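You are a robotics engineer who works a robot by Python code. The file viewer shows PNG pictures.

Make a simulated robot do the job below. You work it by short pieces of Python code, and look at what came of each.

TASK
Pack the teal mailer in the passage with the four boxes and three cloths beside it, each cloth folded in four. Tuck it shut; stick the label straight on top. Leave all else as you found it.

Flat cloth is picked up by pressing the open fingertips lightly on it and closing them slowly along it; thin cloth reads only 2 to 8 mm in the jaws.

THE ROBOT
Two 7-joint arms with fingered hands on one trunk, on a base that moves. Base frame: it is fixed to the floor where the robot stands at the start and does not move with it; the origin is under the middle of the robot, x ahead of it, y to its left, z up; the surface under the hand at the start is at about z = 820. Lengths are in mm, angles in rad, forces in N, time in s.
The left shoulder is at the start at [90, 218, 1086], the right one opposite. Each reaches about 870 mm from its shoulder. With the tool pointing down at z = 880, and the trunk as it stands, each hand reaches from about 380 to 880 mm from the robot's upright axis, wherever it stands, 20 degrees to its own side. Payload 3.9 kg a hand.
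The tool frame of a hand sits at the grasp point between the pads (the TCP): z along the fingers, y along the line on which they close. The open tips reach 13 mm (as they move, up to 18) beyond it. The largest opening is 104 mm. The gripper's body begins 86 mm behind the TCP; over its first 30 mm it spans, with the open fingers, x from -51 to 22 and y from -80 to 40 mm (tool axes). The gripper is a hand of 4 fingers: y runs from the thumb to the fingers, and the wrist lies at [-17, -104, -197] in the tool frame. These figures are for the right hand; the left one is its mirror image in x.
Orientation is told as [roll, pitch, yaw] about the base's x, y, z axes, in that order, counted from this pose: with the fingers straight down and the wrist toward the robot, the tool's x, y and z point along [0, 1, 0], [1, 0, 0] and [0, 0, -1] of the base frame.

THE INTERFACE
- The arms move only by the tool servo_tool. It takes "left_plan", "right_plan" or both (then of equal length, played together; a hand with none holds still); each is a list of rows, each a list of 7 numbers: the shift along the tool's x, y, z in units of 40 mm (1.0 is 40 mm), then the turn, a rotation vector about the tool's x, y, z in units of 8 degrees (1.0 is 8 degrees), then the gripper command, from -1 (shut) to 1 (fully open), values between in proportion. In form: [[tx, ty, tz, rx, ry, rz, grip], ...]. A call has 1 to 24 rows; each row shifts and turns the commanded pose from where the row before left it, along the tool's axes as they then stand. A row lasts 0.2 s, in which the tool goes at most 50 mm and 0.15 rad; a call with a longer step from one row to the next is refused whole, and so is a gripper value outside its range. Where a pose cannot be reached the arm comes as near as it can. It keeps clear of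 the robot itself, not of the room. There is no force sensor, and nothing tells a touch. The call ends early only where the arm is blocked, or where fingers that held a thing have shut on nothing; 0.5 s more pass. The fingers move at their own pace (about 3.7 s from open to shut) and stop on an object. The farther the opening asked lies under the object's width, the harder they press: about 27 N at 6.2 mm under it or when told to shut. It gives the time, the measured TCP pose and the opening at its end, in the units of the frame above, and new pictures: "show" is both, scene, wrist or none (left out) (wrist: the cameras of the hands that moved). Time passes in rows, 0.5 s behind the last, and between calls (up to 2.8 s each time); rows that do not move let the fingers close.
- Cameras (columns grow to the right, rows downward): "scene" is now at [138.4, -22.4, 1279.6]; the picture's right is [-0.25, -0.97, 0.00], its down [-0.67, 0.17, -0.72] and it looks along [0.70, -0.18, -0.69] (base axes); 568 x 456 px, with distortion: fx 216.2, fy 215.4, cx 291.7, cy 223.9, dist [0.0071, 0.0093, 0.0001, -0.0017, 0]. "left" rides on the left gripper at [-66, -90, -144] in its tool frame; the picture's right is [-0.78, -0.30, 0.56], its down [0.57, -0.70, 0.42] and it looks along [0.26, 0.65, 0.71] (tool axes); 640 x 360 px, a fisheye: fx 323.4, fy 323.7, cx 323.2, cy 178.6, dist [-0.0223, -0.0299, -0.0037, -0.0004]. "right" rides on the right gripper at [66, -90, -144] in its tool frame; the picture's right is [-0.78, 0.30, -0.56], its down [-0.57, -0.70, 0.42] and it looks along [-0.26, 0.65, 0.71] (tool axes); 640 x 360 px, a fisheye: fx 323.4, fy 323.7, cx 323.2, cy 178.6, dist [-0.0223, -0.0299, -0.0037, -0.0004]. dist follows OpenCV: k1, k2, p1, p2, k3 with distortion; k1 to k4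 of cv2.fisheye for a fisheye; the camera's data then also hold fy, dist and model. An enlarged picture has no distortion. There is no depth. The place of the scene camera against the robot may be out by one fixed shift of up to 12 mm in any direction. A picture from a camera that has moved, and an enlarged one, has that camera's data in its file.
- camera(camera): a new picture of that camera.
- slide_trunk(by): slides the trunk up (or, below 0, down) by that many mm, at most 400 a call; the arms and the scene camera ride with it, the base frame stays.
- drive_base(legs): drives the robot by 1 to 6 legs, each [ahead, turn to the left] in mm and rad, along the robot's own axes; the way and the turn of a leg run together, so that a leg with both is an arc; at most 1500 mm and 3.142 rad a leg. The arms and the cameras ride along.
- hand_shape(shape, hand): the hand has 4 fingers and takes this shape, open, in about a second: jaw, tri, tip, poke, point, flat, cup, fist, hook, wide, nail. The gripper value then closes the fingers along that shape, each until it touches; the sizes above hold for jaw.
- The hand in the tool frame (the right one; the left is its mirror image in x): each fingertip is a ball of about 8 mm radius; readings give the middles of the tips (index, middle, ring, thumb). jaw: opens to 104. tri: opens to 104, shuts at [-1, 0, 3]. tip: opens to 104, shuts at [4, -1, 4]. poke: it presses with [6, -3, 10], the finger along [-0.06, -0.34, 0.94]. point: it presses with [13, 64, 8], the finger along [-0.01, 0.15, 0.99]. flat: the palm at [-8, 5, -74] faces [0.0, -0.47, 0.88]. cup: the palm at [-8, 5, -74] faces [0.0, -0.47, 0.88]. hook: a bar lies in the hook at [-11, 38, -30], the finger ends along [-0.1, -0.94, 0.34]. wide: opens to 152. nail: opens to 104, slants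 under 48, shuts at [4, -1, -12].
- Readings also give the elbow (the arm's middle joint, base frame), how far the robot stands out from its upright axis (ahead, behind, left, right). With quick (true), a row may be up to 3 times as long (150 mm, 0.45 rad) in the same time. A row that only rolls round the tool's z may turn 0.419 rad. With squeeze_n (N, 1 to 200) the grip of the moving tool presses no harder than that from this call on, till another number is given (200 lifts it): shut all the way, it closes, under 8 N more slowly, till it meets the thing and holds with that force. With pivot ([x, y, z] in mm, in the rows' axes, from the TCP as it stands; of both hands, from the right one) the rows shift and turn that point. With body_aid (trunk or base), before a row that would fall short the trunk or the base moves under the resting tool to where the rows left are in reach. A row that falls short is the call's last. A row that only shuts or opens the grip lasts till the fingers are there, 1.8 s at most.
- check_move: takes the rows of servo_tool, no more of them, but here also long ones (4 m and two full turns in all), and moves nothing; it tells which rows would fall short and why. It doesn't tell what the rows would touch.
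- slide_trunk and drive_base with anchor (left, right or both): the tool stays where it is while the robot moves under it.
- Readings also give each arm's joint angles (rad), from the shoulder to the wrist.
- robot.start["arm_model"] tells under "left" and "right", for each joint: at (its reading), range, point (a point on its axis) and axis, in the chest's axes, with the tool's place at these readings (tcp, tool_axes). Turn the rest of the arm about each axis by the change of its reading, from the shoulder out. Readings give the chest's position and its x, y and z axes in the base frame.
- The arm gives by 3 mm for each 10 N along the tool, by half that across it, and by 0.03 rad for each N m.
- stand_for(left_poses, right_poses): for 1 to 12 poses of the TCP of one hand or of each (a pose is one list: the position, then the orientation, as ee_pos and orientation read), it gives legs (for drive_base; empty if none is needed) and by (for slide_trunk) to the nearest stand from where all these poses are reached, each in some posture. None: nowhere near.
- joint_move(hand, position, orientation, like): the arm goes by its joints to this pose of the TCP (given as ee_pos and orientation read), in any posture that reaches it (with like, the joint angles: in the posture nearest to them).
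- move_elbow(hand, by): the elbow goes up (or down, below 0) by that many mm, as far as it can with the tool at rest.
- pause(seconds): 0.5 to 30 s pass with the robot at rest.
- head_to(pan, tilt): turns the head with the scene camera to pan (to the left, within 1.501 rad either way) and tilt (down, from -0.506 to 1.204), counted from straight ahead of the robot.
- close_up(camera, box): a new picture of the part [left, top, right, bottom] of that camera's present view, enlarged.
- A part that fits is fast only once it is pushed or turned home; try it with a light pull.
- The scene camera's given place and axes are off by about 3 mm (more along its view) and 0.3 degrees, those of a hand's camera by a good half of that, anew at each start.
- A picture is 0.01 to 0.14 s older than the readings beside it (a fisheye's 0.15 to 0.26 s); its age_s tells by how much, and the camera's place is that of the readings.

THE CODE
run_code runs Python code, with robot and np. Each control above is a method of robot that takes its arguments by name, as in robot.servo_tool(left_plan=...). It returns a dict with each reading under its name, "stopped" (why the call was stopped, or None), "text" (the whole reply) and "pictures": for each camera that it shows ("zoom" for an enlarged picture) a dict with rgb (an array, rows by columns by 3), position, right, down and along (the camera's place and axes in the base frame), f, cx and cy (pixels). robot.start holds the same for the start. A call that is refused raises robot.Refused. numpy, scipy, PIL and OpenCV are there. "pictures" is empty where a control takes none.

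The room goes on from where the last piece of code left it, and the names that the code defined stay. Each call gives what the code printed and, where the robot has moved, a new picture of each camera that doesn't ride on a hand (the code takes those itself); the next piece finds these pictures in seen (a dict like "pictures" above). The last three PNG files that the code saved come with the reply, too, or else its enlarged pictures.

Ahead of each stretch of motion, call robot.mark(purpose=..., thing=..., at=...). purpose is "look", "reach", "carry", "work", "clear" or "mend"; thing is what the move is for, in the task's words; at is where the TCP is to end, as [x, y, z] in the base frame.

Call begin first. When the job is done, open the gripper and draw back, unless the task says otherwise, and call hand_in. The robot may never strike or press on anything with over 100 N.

Request:
begin()

```text
The code runs in /workdir/runs/start0.
time: 0.0
left_ee_pos: [604.2, 71.0, 1041.1]
left_orientation: [0.011, 0.0, 0.004]
left_grip_width: 103.7
left_shape: jaw
left_fingertips: [[-11.7, 59.0, 3.3], [10.6, 60.0, 4.1], [34.9, 60.4, 0.0], [0.2, -60.2, 1.2]]
left_joint angles: [1.335, 0.876, -0.845, 1.913, 1.037, -1.696, 1.159]
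left_elbow: [341.9, 363.0, 1089.0]
right_ee_pos: [463.4, -260.9, 1002.1]
right_orientation: [-0.005, 0.004, 0.007]
right_grip_width: 103.7
right_shape: jaw
right_fingertips: [[12.4, 59.2, 2.9], [-11.1, 59.9, 4.3], [-34.9, 59.6, -0.3], [-0.3, -59.9, 0.9]]
right_joint angles: [-0.71, 1.866, 1.012, 2.436, 1.45, -1.155, 1.018]
right_elbow: [83.9, -496.2, 1169.1]
trunk travel left (down, up): [-524.0, 416.0]
robot x, y, heading: [-0.7, -0.4, 0.003]
stands out: [680.0, 240.0, 430.0, 570.0]
chest position: [0.4, 0.1, 1070.9]
chest axes: [[1.0, 0.0, -0.0002], [0.0, 1.0, 0.0001], [0.0002, -0.0001, 1.0]]
head pan, tilt: [-0.248, 0.763]
at 0 s; pictures: scene
```

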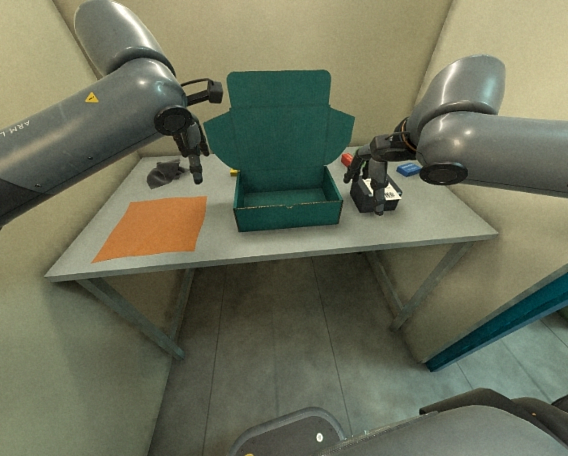

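```python
import numpy as np, cv2, json
from PIL import Image
print({k:v for k,v in robot.start.items() if k not in ('pictures','text')})
p=robot.start['pictures']['scene']
print({k:v for k,v in p.items() if k!='rgb'})
def save(p,name,s=1):
    im=Image.fromarray(np.asarray(p['rgb']).astype(np.uint8))
    if s!=1: im=im.resize((int(im.width*s),int(im.height*s)),Image.LANCZOS)
    im.save(name)
r=robot.close_up(camera='scene',box=[30,130,260,300]); z1=r['pictures']['zoom']; save(z1,'z1.png'); print(r['text'])
r=robot.close_up(camera='scene',box=[190,50,390,250]); z2=r['pictures']['zoom']; save(z2,'z2.png')
r=robot.close_up(camera='scene',box=[320,120,510,260]); z3=r['pictures']['zoom']; save(z3,'z3.png')
print({k:v for k,v in z3.items() if k!='rgb'}, z3['rgb'].shape)
```

```text
{'stopped': None, 'time': 0.0, 'left_ee_pos': [604.2, 71.0, 1041.1], 'left_orientation': [0.011, 0.0, 0.004], 'left_grip_width': 103.7, 'left_shape': 'jaw', 'left_fingertips': [[-11.7, 59.0, 3.3], [10.6, 60.0, 4.1], [34.9, 60.4, 0.0], [0.2, -60.2, 1.2]], 'left_joint angles': [1.335, 0.876, -0.845, 1.913, 1.037, -1.696, 1.159], 'left_elbow': [341.9, 363.0, 1089.0], 'right_ee_pos': [463.4, -260.9, 1002.1], 'right_orientation': [-0.005, 0.004, 0.007], 'right_grip_width': 103.7, 'right_shape': 'jaw', 'right_fingertips': [[12.4, 59.2, 2.9], [-11.1, 59.9, 4.3], [-34.9, 59.6, -0.3], [-0.3, -59.9, 0.9]], 'right_joint angles': [-0.71, 1.866, 1.012, 2.436, 1.45, -1.155, 1.018], 'right_elbow': [83.9, -496.2, 1169.1], 'trunk travel left (down, up)': [-524.0, 416.0], 'robot x, y, heading': [-0.7, -0.4, 0.003], 'stands out': [680.0, 240.0, 430.0, 570.0], 'chest position': [0.4, 0.1, 1070.9], 'chest axes': [[1.0, 0.0, -0.0002], [0.0, 1.0, 0.0001], [0.0002, -0.0001, 1.0]], 'head pan, tilt': [-0.248, 0.763], 'arm_model':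 {'left': {'at': [1.33483, 0.8765, -0.84387, 1.91271, 1.03725, -1.69594, 1.15838], 'range': [[-1.15192, 2.96706], [-0.40143, 2.56563], [-2.56563, 2.56563], [0.03491, 2.51327], [-2.86234, 2.86234], [-2.00713, 2.00713], [-3.00197, 3.00197]], 'point': [[69.8, 153.6, 0.1], [89.8, 218.5, 15.1], [160.5, 268.7, 12.9], [341.9, 363.1, 17.8], [397.2, 272.4, 56.5], [499.1, 85.7, 167.2], [532.2, 86.3, 123.3]], 'axis': [[0.0, -0.9554, -0.2955], [0.2336, -0.2873, 0.9289], [-0.8151, -0.5787, 0.026], [0.1777, -0.2925, -0.9396], [-0.2461, 0.9112, -0.3303], [-0.73, -0.3984, -0.5553], [-0.6019, -0.0102, 0.7985]], 'slides': [False, False, False, False, False, False, False], 'tcp': [603.7, 71.3, -29.5], 'tool_axes': [[-0.0041, 0.9999, 0.0096], [1.0, 0.0041, 0.0001], [0.0001, 0.0096, -1.0]]}, 'right': {'at': [-0.71105, 1.86611, 1.01194, 2.437, 1.45019, -1.15576, 1.017], 'range': [[-1.15192, 2.96706], [-0.40143, 2.56563], [-2.56563, 2.56563], [0.03491, 2.51327], [-2.86234, 2.86234], [-2.00713, 2.00713], [-3.00197, 3.00197]], 'point': [[69.8, -153.5, 0.1], [56.4, -221.5, 4.9], [56.1, -304.5, 30.2], [84.0, -495.6, 97.8], [173.3, -426.7, 105.7], [359.4, -277.2, 128.4], [392.4, -277.2, 84.4]], 'axis': [[0.0, -0.9553, 0.2956], [-0.7577, 0.1929, 0.6234], [-0.0031, -0.9564, 0.2922], [-0.2965, 0.2799, 0.9131], [0.6211, 0.7828, -0.0383], [0.6846, -0.518, 0.5128], [0.5996, 0.0002, -0.8003]], 'slides': [False, False, False, False, False, False, False], 'tcp': [463.2, -260.7, -68.5], 'tool_axes': [[-0.0076, 1.0, -0.0054], [1.0, 0.0075, -0.0028], [-0.0027, -0.0054, -1.0]]}}}
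{'position': array([ 138.4,  -22.4, 1279.6]), 'right': array([-0.2458, -0.9693,  0.    ]), 'down': array([-0.6703,  0.17  , -0.7224]), 'along': array([ 0.7002, -0.1775, -0.6915]), 'f': 216.2, 'cx': 291.7, 'cy': 223.9, 'fy': 215.4, 'dist': array([ 0.0071,  0.0093,  0.0001, -0.0017,  0.    ]), 'model': 'radial', 'age_s': 0.045}
2.56 times; it has an f, cx and cy of its own
{'position': array([ 138.4,  -22.4, 1279.6]), 'right': array([-0.2458, -0.9693,  0.    ]), 'down': array([-0.6703,  0.17  , -0.7224]), 'along': array([ 0.7002, -0.1775, -0.6915]), 'f': 655.1, 'cx': -85.9, 'cy': 329.3, 'age_s': 0.045} (453, 568, 3)
at 0 s; pictures: z1.png, z2.png, z3.png
```

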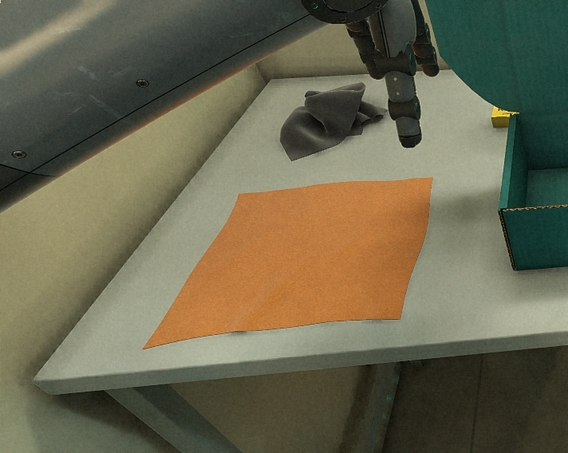

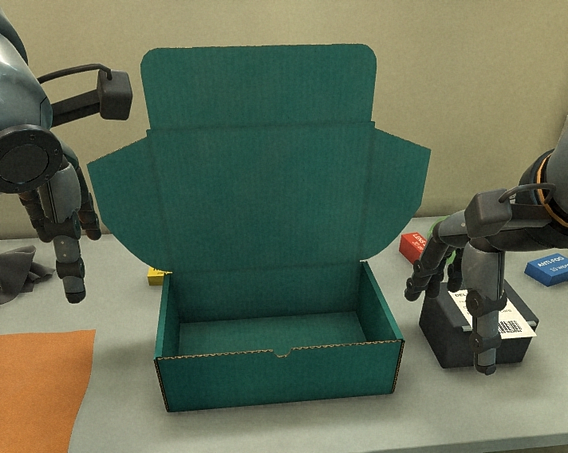

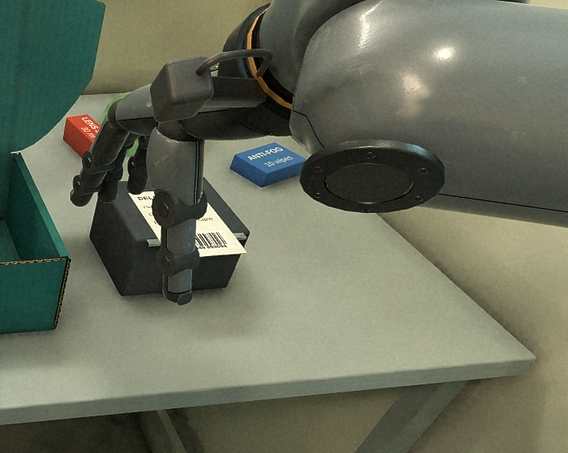

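```python
r=robot.camera(camera='left'); L0=r['pictures']['left']; save(L0,'l.png',2); print(r['text'])
r=robot.camera(camera='right'); R0=r['pictures']['right']; save(R0,'r.png',2)
print({k:v for k,v in R0.items() if k!='rgb'})
r=robot.camera(camera='scene'); S0=r['pictures']['scene']; save(S0,'s.png',2.5)
```

```text
taken
{'position': array([ 373.6, -195.3, 1144.4]), 'right': array([ 0.3052, -0.7697,  0.5607]), 'down': array([-0.6977, -0.5815, -0.4184]), 'along': array([ 0.648 , -0.2636, -0.7145]), 'f': 323.4, 'cx': 323.2, 'cy': 178.6, 'fy': 323.7, 'dist': array([-0.0223, -0.0299, -0.0037, -0.0004]), 'model': 'fisheye', 'age_s': 0.195}
at 0 s; pictures: l.png, r.png, s.png
```

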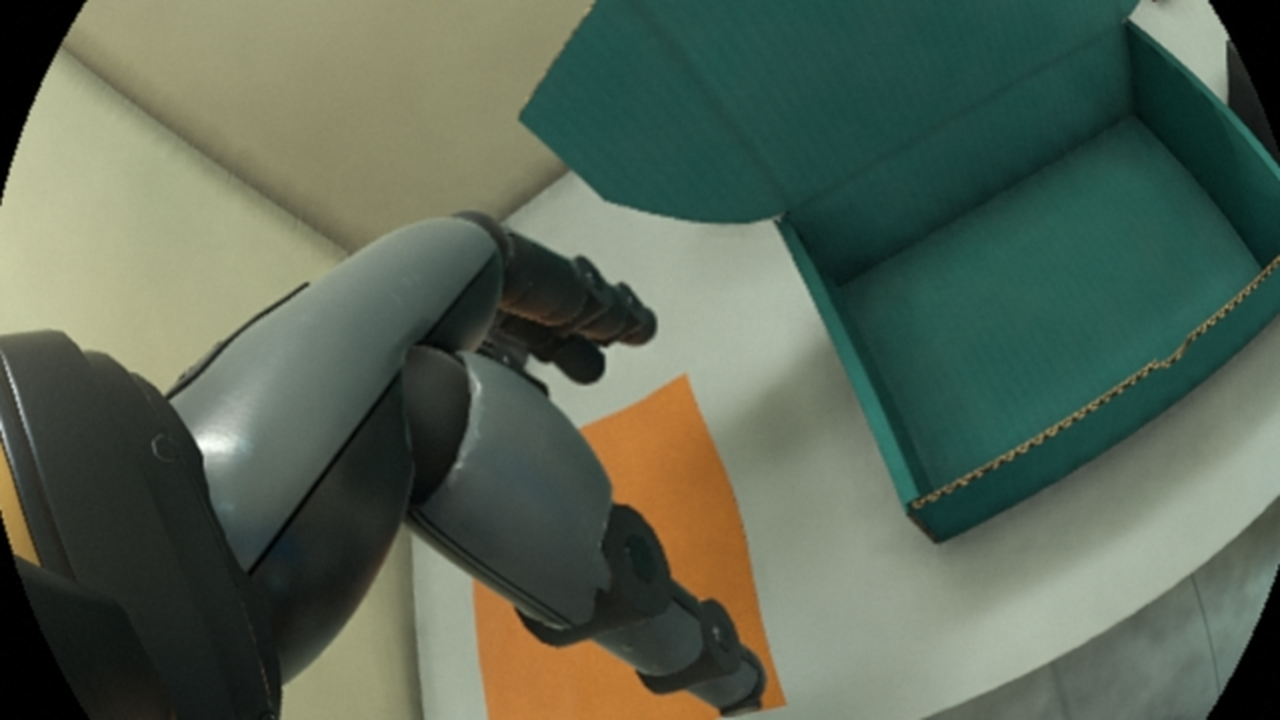

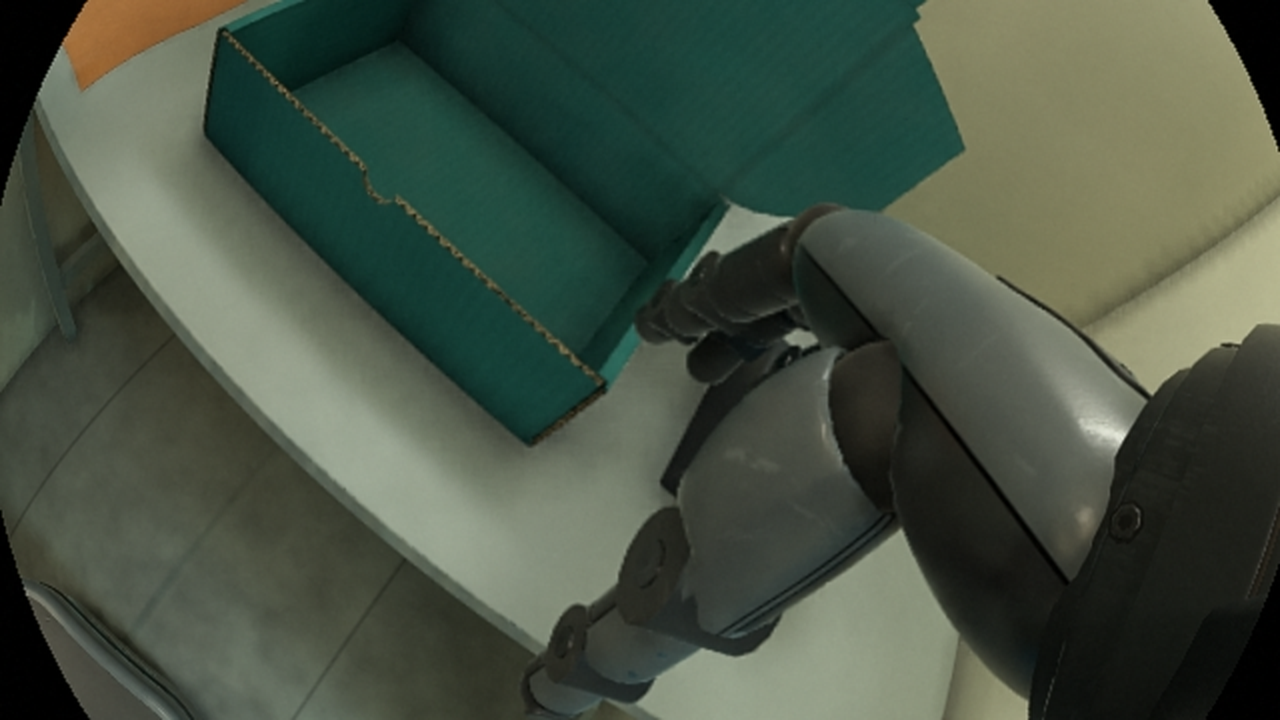

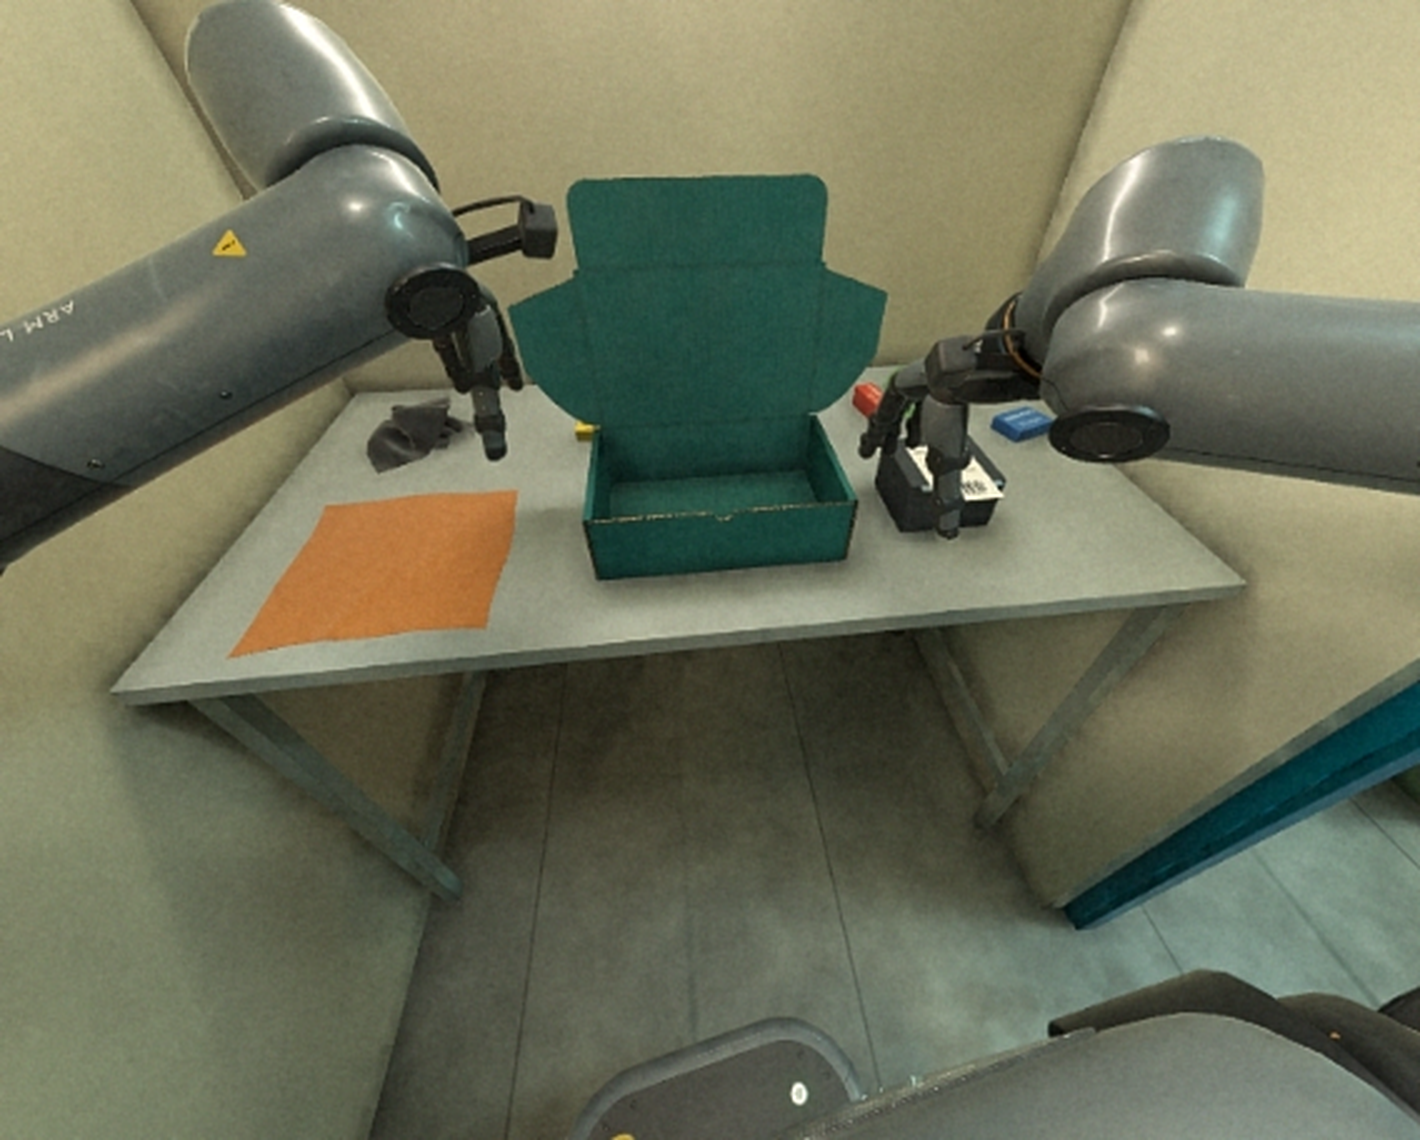

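```python
from scipy.spatial.transform import Rotation as Rot
def camR(p): return np.stack([np.array(p['right'],float),np.array(p['down'],float),np.array(p['along'],float)],1)
def Kmat(p): return np.array([[p['f'],0,p['cx']],[0,p.get('fy',p['f']),p['cy']],[0,0,1.]])
def ray(p,u,v):
    K=Kmat(p); m=p.get('model')
    pt=np.array([[[u,v]]],float)
    if m=='fisheye':
        x=(u-p['cx'])/p['f']; y=(v-p['cy'])/p['fy']; td=np.hypot(x,y); k=p['dist']; t=td
        for i in range(30):
            t=td/(1+k[0]*t**2+k[1]*t**4+k[2]*t**6+k[3]*t**8)
        d=np.array([x/td*np.sin(t),y/td*np.sin(t),np.cos(t)]) if td>1e-9 else np.array([0,0,1.])
    elif m=='radial':
        q=cv2.undistortPoints(pt,K,np.array(p['dist'],float))[0,0]; d=np.array([q[0],q[1],1.])
    else:
        d=np.array([(u-p['cx'])/p['f'],(v-p['cy'])/p.get('fy',p['f']),1.])
    d=camR(p)@d
    return np.array(p['position'],float), d/np.linalg.norm(d)
def onz(p,u,v,z):
    o,d=ray(p,u,v); return o+d*(z-o[2])/d[2]
def proj(p,P):
    P=np.asarray(P,float); sh=P.shape[:-1]
    c=(P.reshape(-1,3)-np.array(p['position']))@camR(p)
    m=p.get('model')
    if m=='fisheye':
        r=np.hypot(c[:,0],c[:,1])+1e-12; t=np.arctan2(r,c[:,2]); k=p['dist']
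        td=t*(1+k[0]*t**2+k[1]*t**4+k[2]*t**6+k[3]*t**8); td=np.where(t>1.35,9,td)
        x=c[:,0]/r*td; y=c[:,1]/r*td
    else:
        zz=np.maximum(c[:,2],1e-3)
        x=c[:,0]/zz; y=c[:,1]/zz
        if m=='radial':
            k1,k2,p1,p2,k3=p['dist']; r2=x*x+y*y; s=1+k1*r2+k2*r2**2+k3*r2**3
            x,y=x*s+2*p1*x*y+p2*(r2+2*x*x), y*s+p1*(r2+2*y*y)+2*p2*x*y
    return np.stack([x*p['f']+p['cx'],y*p.get('fy',p['f'])+p['cy']],-1).reshape(sh+(2,))
def tri(*obs):
    A=np.zeros((3,3));b=np.zeros(3);rs=[]
    for p,u,v in obs:
        o,d=ray(p,u,v); M=np.eye(3)-np.outer(d,d); A+=M;b+=M@o; rs.append((o,M))
    X=np.linalg.solve(A,b)
    return X.round(1),[round(float(np.linalg.norm(M@(X-o))),1) for o,M in rs]
def ortho(p,x0,x1,y0,y1,z,s=2,name=None,grid=50):
    # top view: up=+x, left=+y
    xs=np.arange(x1,x0,-1/s); ys=np.arange(y1,y0,-1/s)
    X,Y=np.meshgrid(xs,ys,indexing='ij'); P=np.stack([X,Y,np.full_like(X,z)],-1)
    uv=proj(p,P).astype(np.float32)
    im=cv2.remap(np.asarray(p['rgb']).astype(np.uint8),uv[...,0],uv[...,1],cv2.INTER_CUBIC)
    im=np.ascontiguousarray(im)
    if grid:
        ov=im.copy()
        for gx in range(int(np.ceil(x0/grid))*grid,int(x1)+1,grid):
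            r=int((x1-gx)*s); cv2.line(ov,(0,r),(im.shape[1],r),(255,255,255),1)
        for gy in range(int(np.ceil(y0/grid))*grid,int(y1)+1,grid):
            c=int((y1-gy)*s); cv2.line(ov,(c,0),(c,im.shape[0]),(255,255,255),1)
        im=cv2.addWeighted(ov,0.35,im,0.65,0)
        for gx in range(int(np.ceil(x0/grid))*grid,int(x1)+1,grid):
            cv2.putText(im,str(gx),(2,int((x1-gx)*s)-2),0,0.4,(255,255,0),1)
        for gy in range(int(np.ceil(y0/grid))*grid,int(y1)+1,grid):
            cv2.putText(im,str(gy),(int((y1-gy)*s)+2,12),0,0.4,(255,255,0),1)
    if name: Image.fromarray(im).save(name)
    return im
def zoom(cam,box,name=None,s=1):
    z=robot.close_up(camera=cam,box=[int(b) for b in box])['pictures']['zoom']
    if name: save(z,name,s)
    return z
# box corners
print('FL top',tri((S0,585/2.5,521/2.5),(L0,908/2,508/2),(R0,222/2,30/2)))
print('FL bot',tri((S0,597/2.5,579/2.5),(L0,938/2,542/2),(R0,205/2,131/2)))
print('FR top',tri((S0,858/2.5,501/2.5),(R0,606/2,386/2)))
print('FR bot',tri((S0,846/2.5,559/2.5),(R0,533/2,445/2)))
print('BL top',tri((S0,598/2.5,428/2.5),(L0,782/2,217/2)))
print('BR top',tri((S0,815/2.5,414/2.5),(L0,1128/2,20/2),(R0,726/2,201/2)))
print('cloth',tri((S0,518/2.5,491/2.5),(L0,686/2,374/2)),tri((S0,486/2.5,627/2.5),(L0,786/2,706/2),(R0,81/2,90/2)))
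print('wingL',tri((S0,510/2.5,308/2.5),(L0,519/2,119/2)),'wingR',tri((S0,887/2.5,293/2.5),(R0,965/2,149/2)))
ortho(S0,350,1100,-750,550,820,s=1,name='o.png')
za=zoom('scene',[130,140,225,215],'za.png',1.5)
zb=zoom('scene',[335,140,430,215],'zb.png',1.5)
```

```text
FL top (array([598.9,  20.5, 911.6]), [6.1, 4.3, 7.8])
FL bot (array([599.1,  21.9, 824.9]), [5.3, 4.2, 7.4])
FR top (array([ 532.4, -258.7,  941.2]), [0.8, 0.8])
FR bot (array([ 543.3, -265.1,  847.6]), [0.7, 0.7])
BL top (array([778.5,  -8. , 922.1]), [3.5, 3.5])
BR top (array([ 752.7, -292.8,  910.5]), [8.7, 4.5, 4.3])
cloth (array([800. , 113.7, 830.4]), [2.3, 2.3]) (array([556.6, 141.7, 824. ]), [5.0, 4.8, 8.2])
wingL (array([ 732.6,   49.5, 1089.6]), [0.3, 0.3]) wingR (array([ 761.5, -372.6, 1060.1]), [3.9, 3.9])
at 0 s; pictures: o.png, za.png, zb.png
```

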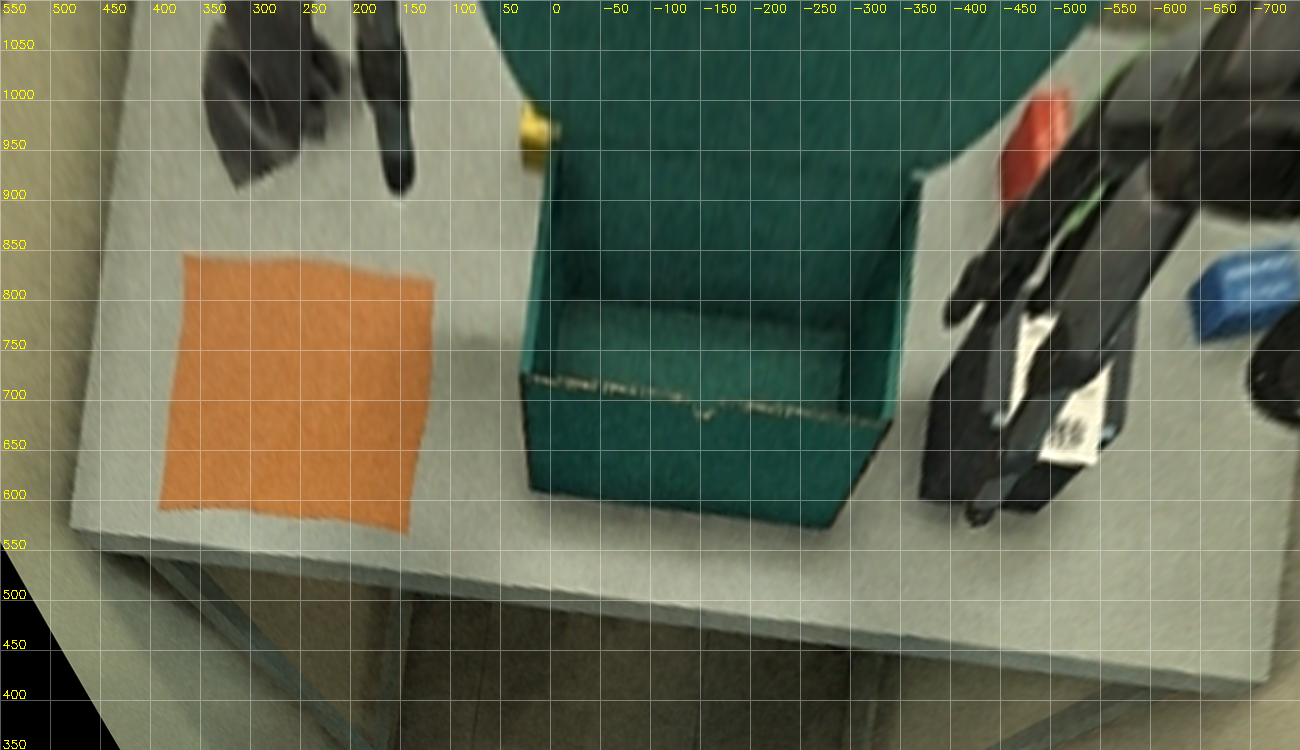

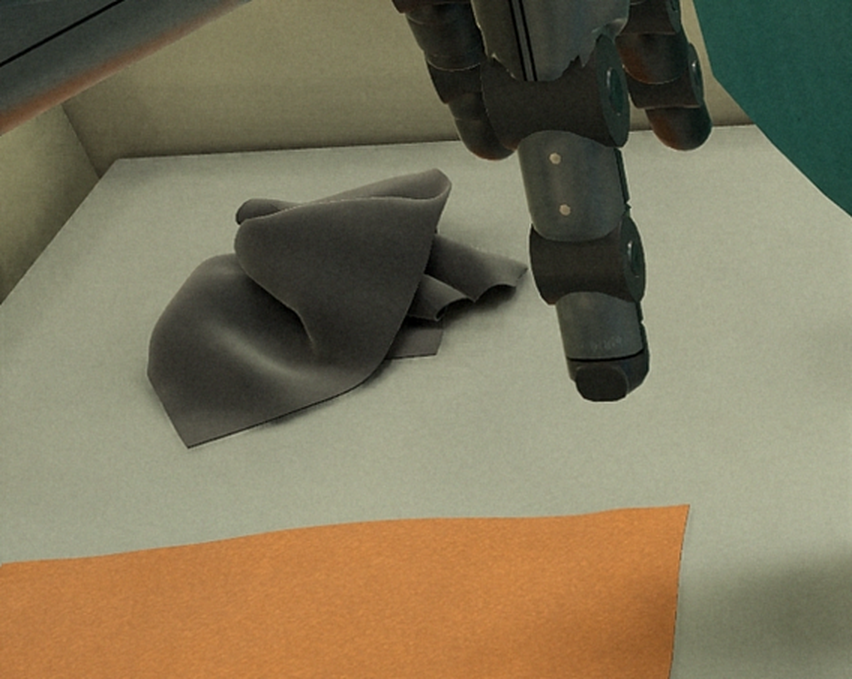

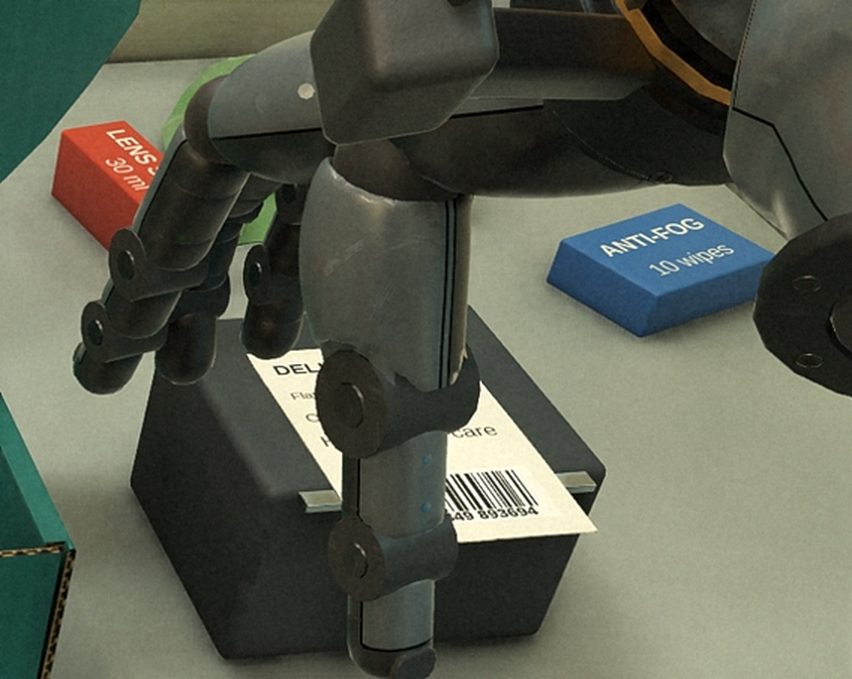

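```python
for n,(u,v) in dict(FL=(111,690),FR=(1247,583),BL=(355,393),Bmid=(880,366),wallL_floor1=(430,900),wallL_floor2=(372,1135),doorfloor=(1052,910)).items():
    print(n,onz(S0,u/2.5,v/2.5,0 if 'floor' in n else 820).round(0))
print('base front',[onz(S0,780/2.5,1018/2.5,z).round(0) for z in (100,200,300,400)])
AM=robot.start['arm_model']
def fk(hand,q,full=False):
    m=AM[hand]; R=np.eye(3); t=np.zeros(3); pts=[]; axs=[]
    for i in range(7):
        a=np.array(m['axis'][i]); a=a/np.linalg.norm(a); p=np.array(m['point'][i])
        pts.append(R@p+t); axs.append(R@a)
        Ri=Rot.from_rotvec(a*(q[i]-m['at'][i])).as_matrix()
        t=R@(p-Ri@p)+t; R=R@Ri
    P=R@np.array(m['tcp'])+t; A=R@np.array(m['tool_axes']).T
    return (P,A,np.array(pts),np.array(axs)) if full else (P,A)
for h in ('left','right'):
    P,A,pts,axs=fk(h,AM[h]['at'],True); print(h,P,A.round(2)); print(np.linalg.norm(np.diff(pts,axis=0),axis=1), np.linalg.norm(pts[3]-pts[1]), np.linalg.norm(pts[5]-pts[3]))
    P,A,pts,axs=fk(h,[0]*7,True); print('zero',pts.round(0),axs.round(2))
r=robot.check_move(left_plan=[[3,0,3,0,0,0,1]]); print(r)
import inspect
print([m for m in dir(robot) if not m.startswith('_')])
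```

```text
FL [574. 478. 820.]
FR [ 417. -716.  820.]
BL [1189.  403.  820.]
Bmid [1067. -564.  820.]
wallL_floor1 [604. 491.   0.]
wallL_floor2 [284. 526.   0.]
doorfloor [ 274. -733.    0.]
base front [array([ 240., -136.,  100.]), array([ 232., -127.,  200.]), array([ 223., -117.,  300.]), array([ 214., -107.,  400.])]
left [603.7  71.3 -29.5] [[-0.    1.    0.  ]
 [ 1.    0.    0.01]
 [ 0.01  0.   -1.  ]]
[ 69.54861609  86.73736219 204.55153385 113.05870157 239.78112937
  54.98345206] 290.6387104292888 352.1121412277629
zero [[  70.  154.    0.]
 [  70.  223.    0.]
 [  70.  223.  -87.]
 [ 100.  223. -289.]
 [  70.  223. -398.]
 [  70.  285. -630.]
 [  70.  285. -685.]] [[ 0.   -0.96 -0.3 ]
 [ 1.   -0.    0.  ]
 [-0.   -0.    1.  ]
 [-0.   -1.   -0.  ]
 [-0.   -0.    1.  ]
 [-0.   -1.   -0.  ]
 [-0.   -0.    1.  ]]
right [ 463.2 -260.7  -68.5] [[-0.01  1.   -0.  ]
 [ 1.    0.01 -0.01]
 [-0.01 -0.   -1.  ]]
[ 69.47373604  86.77084764 204.61519983 113.06683864 239.78896972
  55.        ] 290.72836118961635 352.81734651232784
zero [[  70. -154.    0.]
 [  70. -223.    0.]
 [  70. -223.  -87.]
 [ 100. -223. -289.]
 [  70. -223. -398.]
 [  70. -284. -630.]
 [  70. -285. -685.]] [[ 0.   -0.96  0.3 ]
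 [-1.   -0.   -0.  ]
 [ 0.   -0.   -1.  ]
 [-0.   -1.    0.  ]
 [-0.    0.   -1.  ]
 [-0.   -1.   -0.  ]
 [-0.    0.   -1.  ]]
{'stopped': None, 'text': 'every row is in reach\nleft fingertips at the last pose, as now bent (base frame): [[662.0, 181.0, 919.0], [663.0, 204.0, 919.0], [663.0, 228.0, 923.0], [543.0, 192.0, 921.0]]', 'every row is in reach': '', 'left fingertips at the last pose, as now bent (base frame)': [[662.0, 181.0, 919.0], [663.0, 204.0, 919.0], [663.0, 228.0, 923.0], [543.0, 192.0, 921.0]], 'pictures': {}}
['Refused', 'start']
at 0 s; pictures: scene
```

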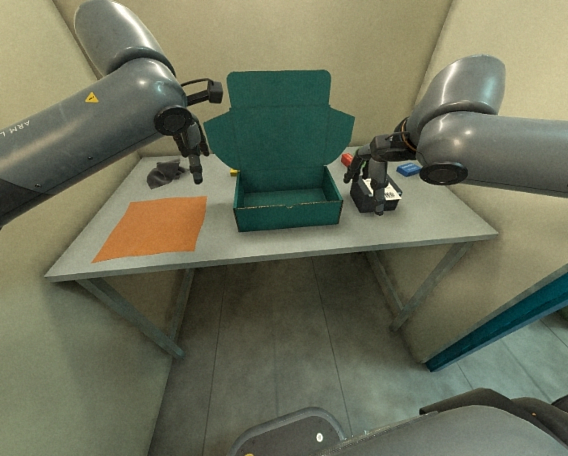

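```python
th=np.radians(-7.4); TU=np.array([np.cos(th),np.sin(th),0]); TV=np.array([-np.sin(th),np.cos(th),0]); TO=np.array([495.5,-119,0]); TZ=np.array([0,0,1.])
RT=np.stack([TU,TV,TZ],1)
def W(u,v=None,z=None):
    if v is None: return TO+np.asarray(u,float)@RT.T
    return TO+RT@np.array([u,v,z],float)
def T(P): return (np.asarray(P,float)-TO)@RT
def montage(items,name,cols=3,size=420):
    # items: list of (cam,u,v,half) ; returns zoom dicts + scale
    tiles=[];out=[]
    for cam,u,v,h in items:
        Wd,Hd=(568,456) if cam=='scene' else (640,360)
        b=[max(0,u-h),max(0,v-h),min(Wd,u+h),min(Hd,v+h)]
        z=zoom(cam,b); im=np.asarray(z['rgb']).astype(np.uint8); H,Wi=im.shape[:2]
        m=min(H,Wi); x0=(Wi-m)//2; y0=(H-m)//2; s=size/m
        t=cv2.resize(im[y0:y0+m,x0:x0+m],(size,size),interpolation=cv2.INTER_CUBIC)
        k=len(tiles); ox=(k%cols)*size; oy=(k//cols)*size
        z2=dict(z); z2['f']=z['f']*s; z2['cx']=(z['cx']-x0+0.5)*s-0.5+ox; z2['cy']=(z['cy']-y0+0.5)*s-0.5+oy; z2.pop('fy',None); z2.pop('model',None)
        tiles.append(t); out.append(z2)
    while len(tiles)%cols: tiles.append(np.zeros_like(tiles[0]))
    M=np.vstack([np.hstack(tiles[i:i+cols]) for i in range(0,len(tiles),cols)])
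    Image.fromarray(M).save(name)
    for z in out: z['rgb']=M
    return out
M1=montage([('scene',236,220,25),('left',460,262,35),('right',107,42,40),('scene',340,212,25),('right',285,208,35),('scene',326,168,25),('left',560,35,35),('right',363,100,30),('scene',240,172,25)],'m1.png')
M2=montage([('scene',207,197,20),('left',343,187,25),('scene',194,251,20),('left',393,335,25),('right',45,45,30),('left',391,108,25)],'m2.png')
```

```text
at 0 s; pictures: m1.png, m2.png
```

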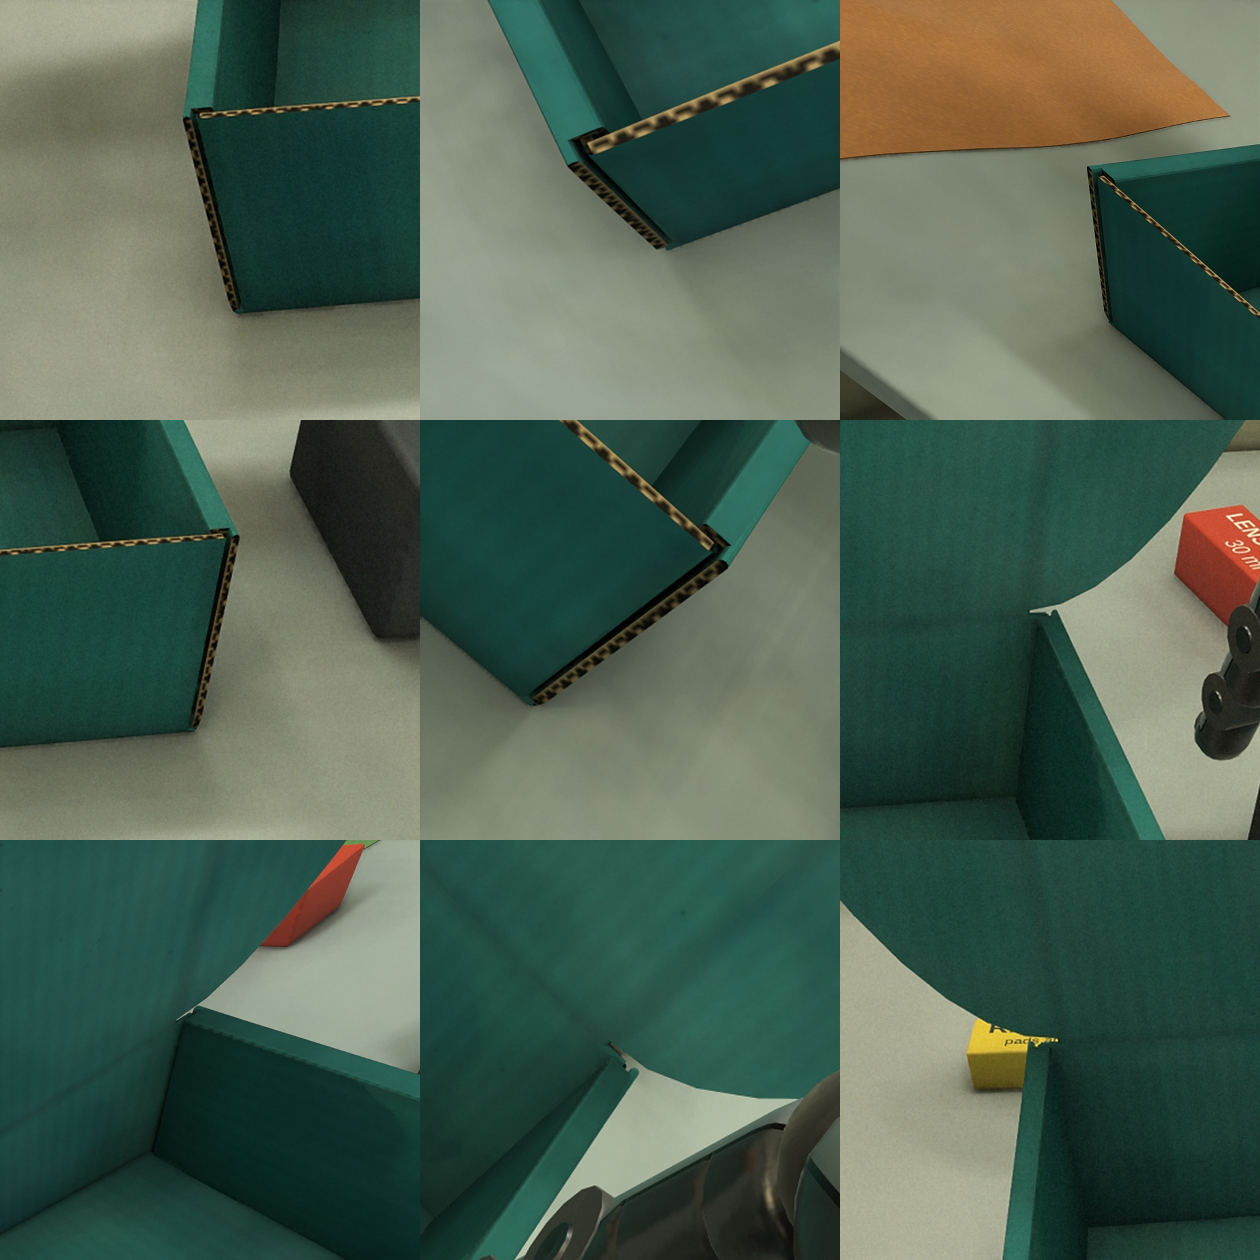

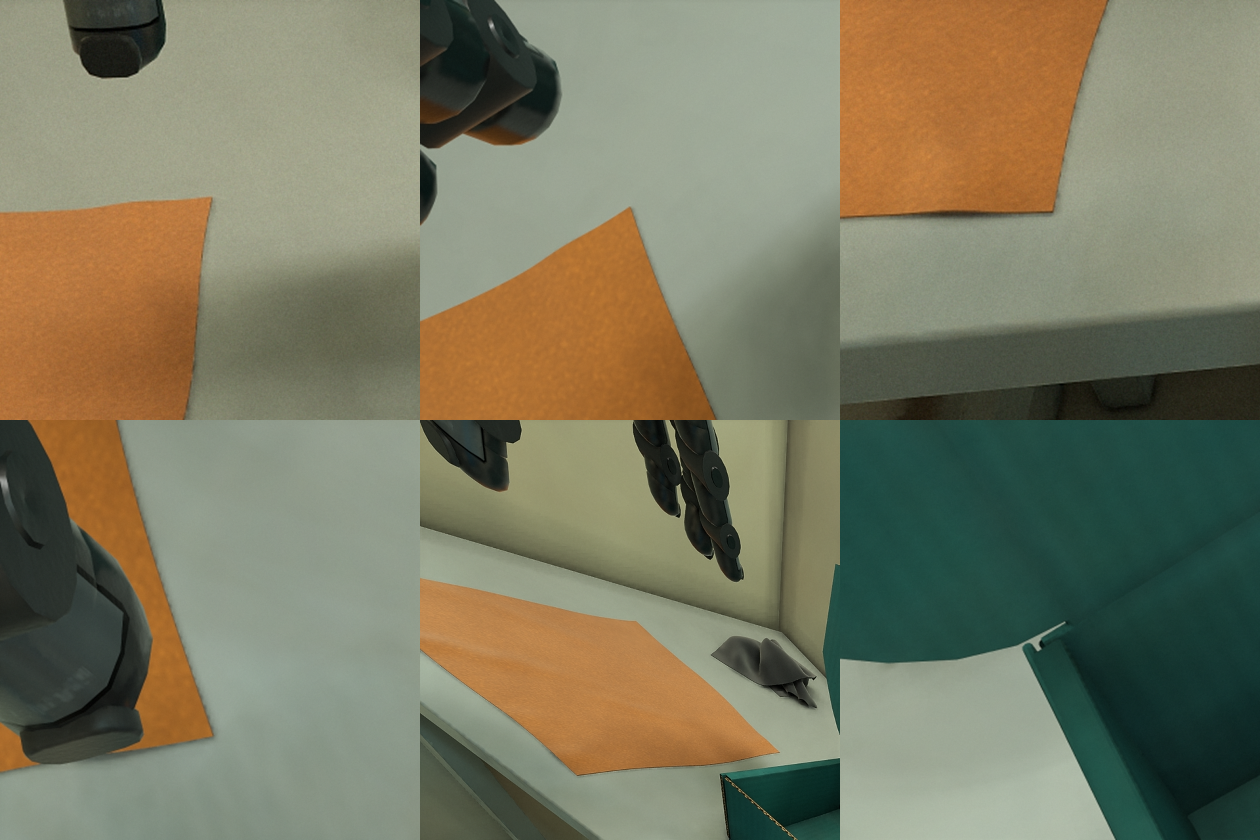

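```python
from scipy.optimize import least_squares
F=dict(A=[('s',M1[0],185,118),('l',M1[1],569,165),('r',M1[2],1088,167)],
B=[('s',M1[0],236,312),('l',M1[1],666,249),('r',M1[2],1110,322)],
C=[('s',M1[3],239,536),('r',M1[4],728,566)],
D=[('s',M1[3],195,731),('r',M1[4],534,706)],
E=[('s',M1[5],1030,611),('l',M1[6],177,1020),('r',M1[7],610,1043)],
F=[('s',M1[8],1058,1040),('l',M2[5],1067,622)],
G=[('s',M2[0],212,197),('l',M2[1],631,207),('r',M1[2],1229,116)],
H=[('s',M2[2],1054,211),('l',M2[3],214,737),('r',M2[4],578,775)],
I=[('s',M1[5],1016,797),('l',M1[6],152,1152)])
for k,o in F.items():
    X,res=tri(*[x[1:] for x in o]); 
    lr=[x[1:] for x in o if x[0]!='s']
    print(k,T(X).round(1),res, (T(tri(*lr)[0]).round(1),tri(*lr)[1]) if len(lr)>1 else '')
keys=list(F)
def resid(x):
    cam={c:(x[i*6:i*6+3],x[i*6+3:i*6+6]) for i,c in enumerate('slr')}
    r=[]
    for j,k in enumerate(keys):
        X=x[18+3*j:21+3*j]
        for c,p,u,v in F[k]:
            o,d=ray(p,u,v); o=o+cam[c][0]; d=Rot.from_rotvec(cam[c][1]).apply(d)
            e=(X-o)-d*((X-o)@d); r+=list(e/0.6)
    r+=list(cam['s'][0]/7)+list(cam['s'][1]/0.004)
    for c in 'lr': r+=list(cam[c][0]/2.5)+list(cam[c][1]/0.005)
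    Z={k:x[18+3*j+2] for j,k in enumerate(keys)}
    r+=[(Z['B']-Z['D'])/0.5,(Z['G']-Z['B']-1)/1,(Z['H']-Z['B']-1)/1,(Z['A']-Z['C'])/0.5,(Z['E']-Z['F'])/0.5,(Z['I']-Z['B']-3)/1]
    return np.array(r)
x0=np.concatenate([np.zeros(18)]+[tri(*[x[1:] for x in F[k]])[0] for k in keys])
sol=least_squares(resid,x0); x=sol.x
print(sol.cost); print(x[:18].reshape(3,6).round(4))
for j,k in enumerate(keys): print(k,T(x[18+3*j:21+3*j]).round(1))
```

```text
A [ 82.3 153.7 912.1] [5.6, 4.0, 7.4] (array([ 85.1, 159.6, 901.5]), [3.6, 3.6])
B [ 83.7 152.8 823.1] [5.7, 4.4, 7.4] (array([ 86.7, 159.1, 808.5]), [3.3, 3.3])
C [  56.4 -136.1  937.8] [1.5, 1.5] 
D [  64.  -137.9  847.7] [1.2, 1.2] 
E [ 279.9 -132.6  909. ] [7.9, 4.5, 3.7] (array([ 281.5, -131.6,  903.7]), [0.2, 0.2])
F [265.5 140.7 923.5] [3.4, 3.4] 
G [271.4 270.  826.8] [5.5, 3.9, 8.3] (array([282.7, 281. , 810.9]), [4.4, 4.4])
H [ 27.2 266.3 822.8] [4.7, 4.4, 7.8] (array([ 28.6, 278. , 806.1]), [3.5, 3.5])
I [ 277.5 -134.7  823.3] [6.2, 6.2] 
7.060287438253147
[[-4.1595e+00  4.4788e+00 -5.1307e+00  1.0000e-03  2.2000e-03  5.0000e-04]
 [-2.6016e+00  5.8860e-01  1.6960e+00 -7.0000e-03  1.3000e-03  2.9000e-03]
 [ 3.1322e+00 -1.1598e+00 -1.0415e+00  4.5000e-03 -3.6000e-03 -6.0000e-03]]
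A [ 84.4 156.1 905.7]
B [ 85.8 155.2 815.3]
C [  84.2 -144.8  905.7]
D [  85.6 -144.1  815.3]
E [ 279.9 -133.   906.8]
F [279.5 144.5 906.8]
G [280.3 276.2 816.1]
H [ 28.  270.2 816.1]
I [ 276.9 -135.2  818.3]
at 0 s; pictures: none, as the robot has not moved
```

```python
R0m=np.array([[0,1,0],[1,0,0],[0,0,-1.]]).T
def Rof(o): return Rot.from_euler('xyz',o).as_matrix()@R0m
def oof(R): return Rot.from_matrix(R@R0m.T).as_euler('xyz')
def Rz(a): return Rot.from_euler('z',a).as_matrix()
def RTd(yaw=0,pitch=0,roll=0):
    # tool orientation in base frame from table-frame angles (deg); pitch<0: fingers point forward
    return RT@Rz(np.radians(yaw))@Rot.from_euler('y',np.radians(pitch)).as_matrix()@Rot.from_euler('x',np.radians(roll)).as_matrix()@R0m
_AX={h:np.array(AM[h]['axis'])/np.linalg.norm(AM[h]['axis'],axis=1)[:,None] for h in AM}
_PT={h:np.array(AM[h]['point']) for h in AM}
_TA={h:Rot.from_matrix(np.array(AM[h]['tool_axes']).T).as_matrix() for h in AM}
def rod(a,t):
    K=np.array([[0,-a[2],a[1]],[a[2],0,-a[0]],[-a[1],a[0],0]]); return np.eye(3)+np.sin(t)*K+(1-np.cos(t))*K@K
def fk(hand,q,full=False):
    m=AM[hand]; R=np.eye(3); t=np.zeros(3); pts=np.zeros((7,3)); axs=np.zeros((7,3))
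    for i in range(7):
        a=_AX[hand][i]; p=_PT[hand][i]
        pts[i]=R@p+t; axs[i]=R@a
        Ri=rod(a,q[i]-m['at'][i]); t=R@(p-Ri@p)+t; R=R@Ri
    P=R@np.array(m['tcp'])+t; A=R@_TA[hand]
    return (P,A,pts,axs) if full else (P,A)
def jac(P,pts,axs): return np.vstack([np.cross(axs,P-pts).T/300,axs.T])
def ik(hand,Pc,Rc,q0,it=60):
    q=np.array(q0,float); lo,hi=np.array(AM[hand]['range']).T
    for k in range(it):
        P,A,pts,axs=fk(hand,q,True)
        e=np.concatenate([(Pc-P)/300,Rot.from_matrix(Rc@A.T).as_rotvec()])
        if np.linalg.norm(e)<1e-3: return q,True
        J=jac(P,pts,axs); free=np.ones(7)
        for _ in range(3):
            Jf=J*free; dq=Jf.T@np.linalg.solve(Jf@Jf.T+1e-3*np.eye(6),e)
            bad=((q<=lo+0.031)&(dq<0))|((q>=hi-0.031)&(dq>0))
            if not bad.any(): break
            free[bad]=0
        n=np.abs(dq).max()
        if n>0.4: dq*=0.4/n
        q=np.clip(q+dq,lo+0.03,hi-0.03)
    return q,False
def family(hand,Pc,Rc,q0,step=0.12,n=40):
    q,ok=ik(hand,Pc,Rc,q0,150)
    if not ok: return []
    lo,hi=np.array(AM[hand]['range']).T
    out=[q]
    for sg in (1,-1):
        qq=q.copy(); prev=None; L=[]
        for k in range(n):
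            P,A,pts,axs=fk(hand,qq,True); nv=np.linalg.svd(jac(P,pts,axs))[2][-1]
            if prev is None: nv=nv*sg*np.sign(nv[2]+1e-9)
            elif nv@prev<0: nv=-nv
            prev=nv; q2=qq+nv*step
            if (q2<lo+0.03).any() or (q2>hi-0.03).any(): break
            qq,ok=ik(hand,Pc,Rc,q2,10)
            if not ok: break
            L.append(qq)
        out=out+L if sg==1 else L[::-1]+out
    return out
def chest_of(su,sv,hd,dz): return W(su,sv,1070.9+dz), RT@Rz(np.radians(hd))
def explore(stand,poses,verbose=True):
    C,RC=chest_of(*stand)
    for name,h,p,ang in poses:
        Pc=RC.T@(W(*p)-C); Rc=RC.T@RTd(*ang)
        seeds=[AM[h]['at'],[0.5,0.4,0,1.4,0,-1.0,0]]
        fam=[]
        for s in seeds:
            fam=family(h,Pc,Rc,s)
            if fam: break
        if not fam: print(name,'NO'); continue
        E=np.array([T(C+RC@fk(h,q,True)[2][3]) for q in fam])
        lo,hi=np.array(AM[h]['range']).T
        marg=np.array([np.min(np.minimum(q-lo,hi-q)) for q in fam]); b=int(np.argmax(marg))
        print(name,len(fam),'ends',E[0].round(0),E[-1].round(0),'best',E[b].round(0),fam[b].round(2),round(marg[b],2))
posesA=[('L1','left',(155,500,835),(0,)),('L2','left',(155,500,975),(0,)),('L3','left',(50,500,840),(0,)),
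('R1','right',(155,290,835),(0,)),('R2','right',(155,290,975),(0,)),('R3','right',(50,290,840),(0,)),('R4','right',(110,395,835),(90,)),
('R5','right',(110,-65,1040),(0,)),('R6','right',(235,-65,840),(0,)),('R7','right',(235,65,840),(0,)),('L4','left',(370,480,835),(0,)),('L5','left',(450,190,835),(-45,))]
import time
for st in [(-290,130,25,120),(-300,200,15,120),(-330,200,20,60)]:
    t=time.time(); print(st); explore(st,posesA); print(time.time()-t)
```

```text
(-290, 130, 25, 120)
L1 45 ends [-154.  601. 1299.] [-208.  310.  927.] best [-268.  437.  914.] [ 0.17  0.2  -0.27  1.92  0.28 -1.36 -0.03] 0.6
L2 44 ends [-226.  597. 1373.] [-146.  327.  958.] best [-238.  541.  974.] [ 0.42  0.53 -0.32  2.12  0.6  -1.6   0.3 ] 0.39
L3 45 ends [-259.  642. 1287.] [-281.  283.  914.] best [-321.  337.  901.] [-0.14 -0.07 -0.12  2.23  0.15 -1.5  -0.36] 0.28
R1 42 ends [  70.  144. 1358.] [-195.   58.  926.] best [ 162.  -46. 1124.] [ 1.15  0.76 -1.66  2.14  0.53 -1.63  2.22] 0.37
R2 2 ends [-102.   82.  929.] [-119.   92.  933.] best [-102.   82.  929.] [ 0.23 -0.28 -0.63  2.01 -0.73 -1.94  0.75] 0.07
R3 14 ends [-34. -51. 917.] [-280.   30.  949.] best [-191.  -14.  908.] [-0.21 -0.09 -0.98  1.99 -0.84 -1.69  1.11] 0.32
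R4 46 ends [ 154.   53. 1280.] [-125.   75.  925.] best [  5. -23. 933.] [ 0.37  0.24 -0.75  1.9   0.56 -1.32 -0.14] 0.61
R5 NO
R6 30 ends [-176.   22.  911.] [ -21. -301. 1261.] best [-185.  -21.  906.] [-0.24 -0.17  0.29  2.32 -0.1  -1.4  -0.01] 0.19
R7 1 ends [  93. -153. 1320.] [  93. -153. 1320.] best [  93. -153. 1320.] [-1.12  2.52  0.35  2.29  0.35 -0.84  2.48] 0.03
L4 48 ends [ -17.  431. 1227.] [ -42.  346. 1076.] best [ -66.  527. 1148.] [ 1.33  0.5  -1.62  1.03  1.24 -0.57  0.63] 0.9
L5 NO
0.373171329498291
(-300, 200, 15, 120)
L1 43 ends [-118.  667. 1296.] [-228.  342.  922.] best [-269.  464.  903.] [-0.    0.11 -0.25  2.07  0.09 -1.39  0.04] 0.44
L2 45 ends [-201.  676. 1357.] [-157.  362.  941.] best [-204.  540.  933.] [ 0.27  0.32 -0.23  2.27  0.32 -1.76  0.27] 0.24
L3 44 ends [-216.  712. 1274.] [-320.  324.  923.] best [-331.  344.  917.] [-0.35 -0.24 -0.19  2.37 -0.07 -1.45 -0.36] 0.15
R1 41 ends [  63.  143. 1358.] [-225.   99.  921.] best [-151.   25.  902.] [ 0.03  0.02 -0.78  1.95 -0.52 -1.59  0.94] 0.41
R2 4 ends [-109.   96.  923.] [-154.  135.  932.] best [-139.  122.  928.] [ 0.17 -0.3  -0.65  2.06 -0.7  -1.88  0.6 ] 0.1
R3 41 ends [  84.  132. 1327.] [-335.   90.  961.] best [-238.   13.  907.] [-0.26  0.   -1.01  2.1  -0.78 -1.61  0.98] 0.4
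R4 47 ends [ 128.   38. 1267.] [-160.  123.  926.] best [-47.   4. 928.] [ 0.34  0.2  -0.75  1.93  0.62 -1.38 -0.3 ] 0.59
R5 NO
R6 11 ends [   3. -155. 1349.] [ -51. -236. 1291.] best [ -24. -202. 1324.] [-0.9   2.29 -0.04  2.1  -0.07 -0.43  2.44] 0.26
R7 42 ends [  42. -187. 1279.] [-190.   89.  914.] best [-185.    0.  901.] [-0.13  0.01 -0.12  2.16 -0.21 -1.42  0.31] 0.35
L4 40 ends [-1.000e+00  5.370e+02  1.257e+03] [ -58.  374. 1015.] best [ -54.  611. 1122.] [ 1.15  0.7  -1.41  1.31  0.87 -0.74  0.89] 1.1
L5 NO
0.41650915145874023
(-330, 200, 20, 60)
L1 41 ends [-163.  646. 1277.] [-222.  376.  871.] best [-258.  536.  870.] [ 0.28  0.3  -0.39  2.01  0.27 -1.49  0.26] 0.5
L2 43 ends [-230.  631. 1351.] [-145.  392.  914.] best [-207.  642.  969.] [ 0.64  0.68 -0.44  2.16  0.71 -1.66  0.6 ] 0.35
L3 43 ends [-254.  697. 1259.] [-299.  350.  856.] best [-315.  391.  845.] [-0.07 -0.14 -0.25  2.32 -0.05 -1.65 -0.2 ] 0.2
R1 42 ends [  51.   92. 1333.] [-212.  127.  864.] best [-155.   67.  847.] [ 0.09 -0.07 -0.6   2.03 -0.54 -1.72  0.78] 0.29
R2 NO
R3 11 ends [-131.   -5.  846.] [-310.  105.  882.] best [-243.   56.  849.] [-0.21 -0.12 -0.89  2.2  -0.81 -1.74  0.81] 0.27
R4 47 ends [  99.   30. 1259.] [-144.  139.  871.] best [-36.  19. 881.] [ 0.41  0.26 -0.59  2.02  0.71 -1.51 -0.25] 0.5
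R5 NO
R6 33 ends [-82. 151. 894.] [-129. -266. 1183.] best [-136.   35.  846.] [ 0.1  -0.05  0.52  2.21  0.01 -1.64 -0.16] 0.3
R7 8 ends [  -9. -122. 1309.] [ -22. -188. 1245.] best [ -16. -168. 1269.] [-0.89  2.29  0.29  2.28  0.54 -0.71  2.04] 0.23
L4 44 ends [ -36.  471. 1209.] [ -62.  388. 1022.] best [ -68.  576. 1114.] [ 1.41  0.52 -1.57  1.09  1.2  -0.7   0.75] 0.92
L5 NO
0.3847024440765381
at 0 s; pictures: none, as the robot has not moved
```

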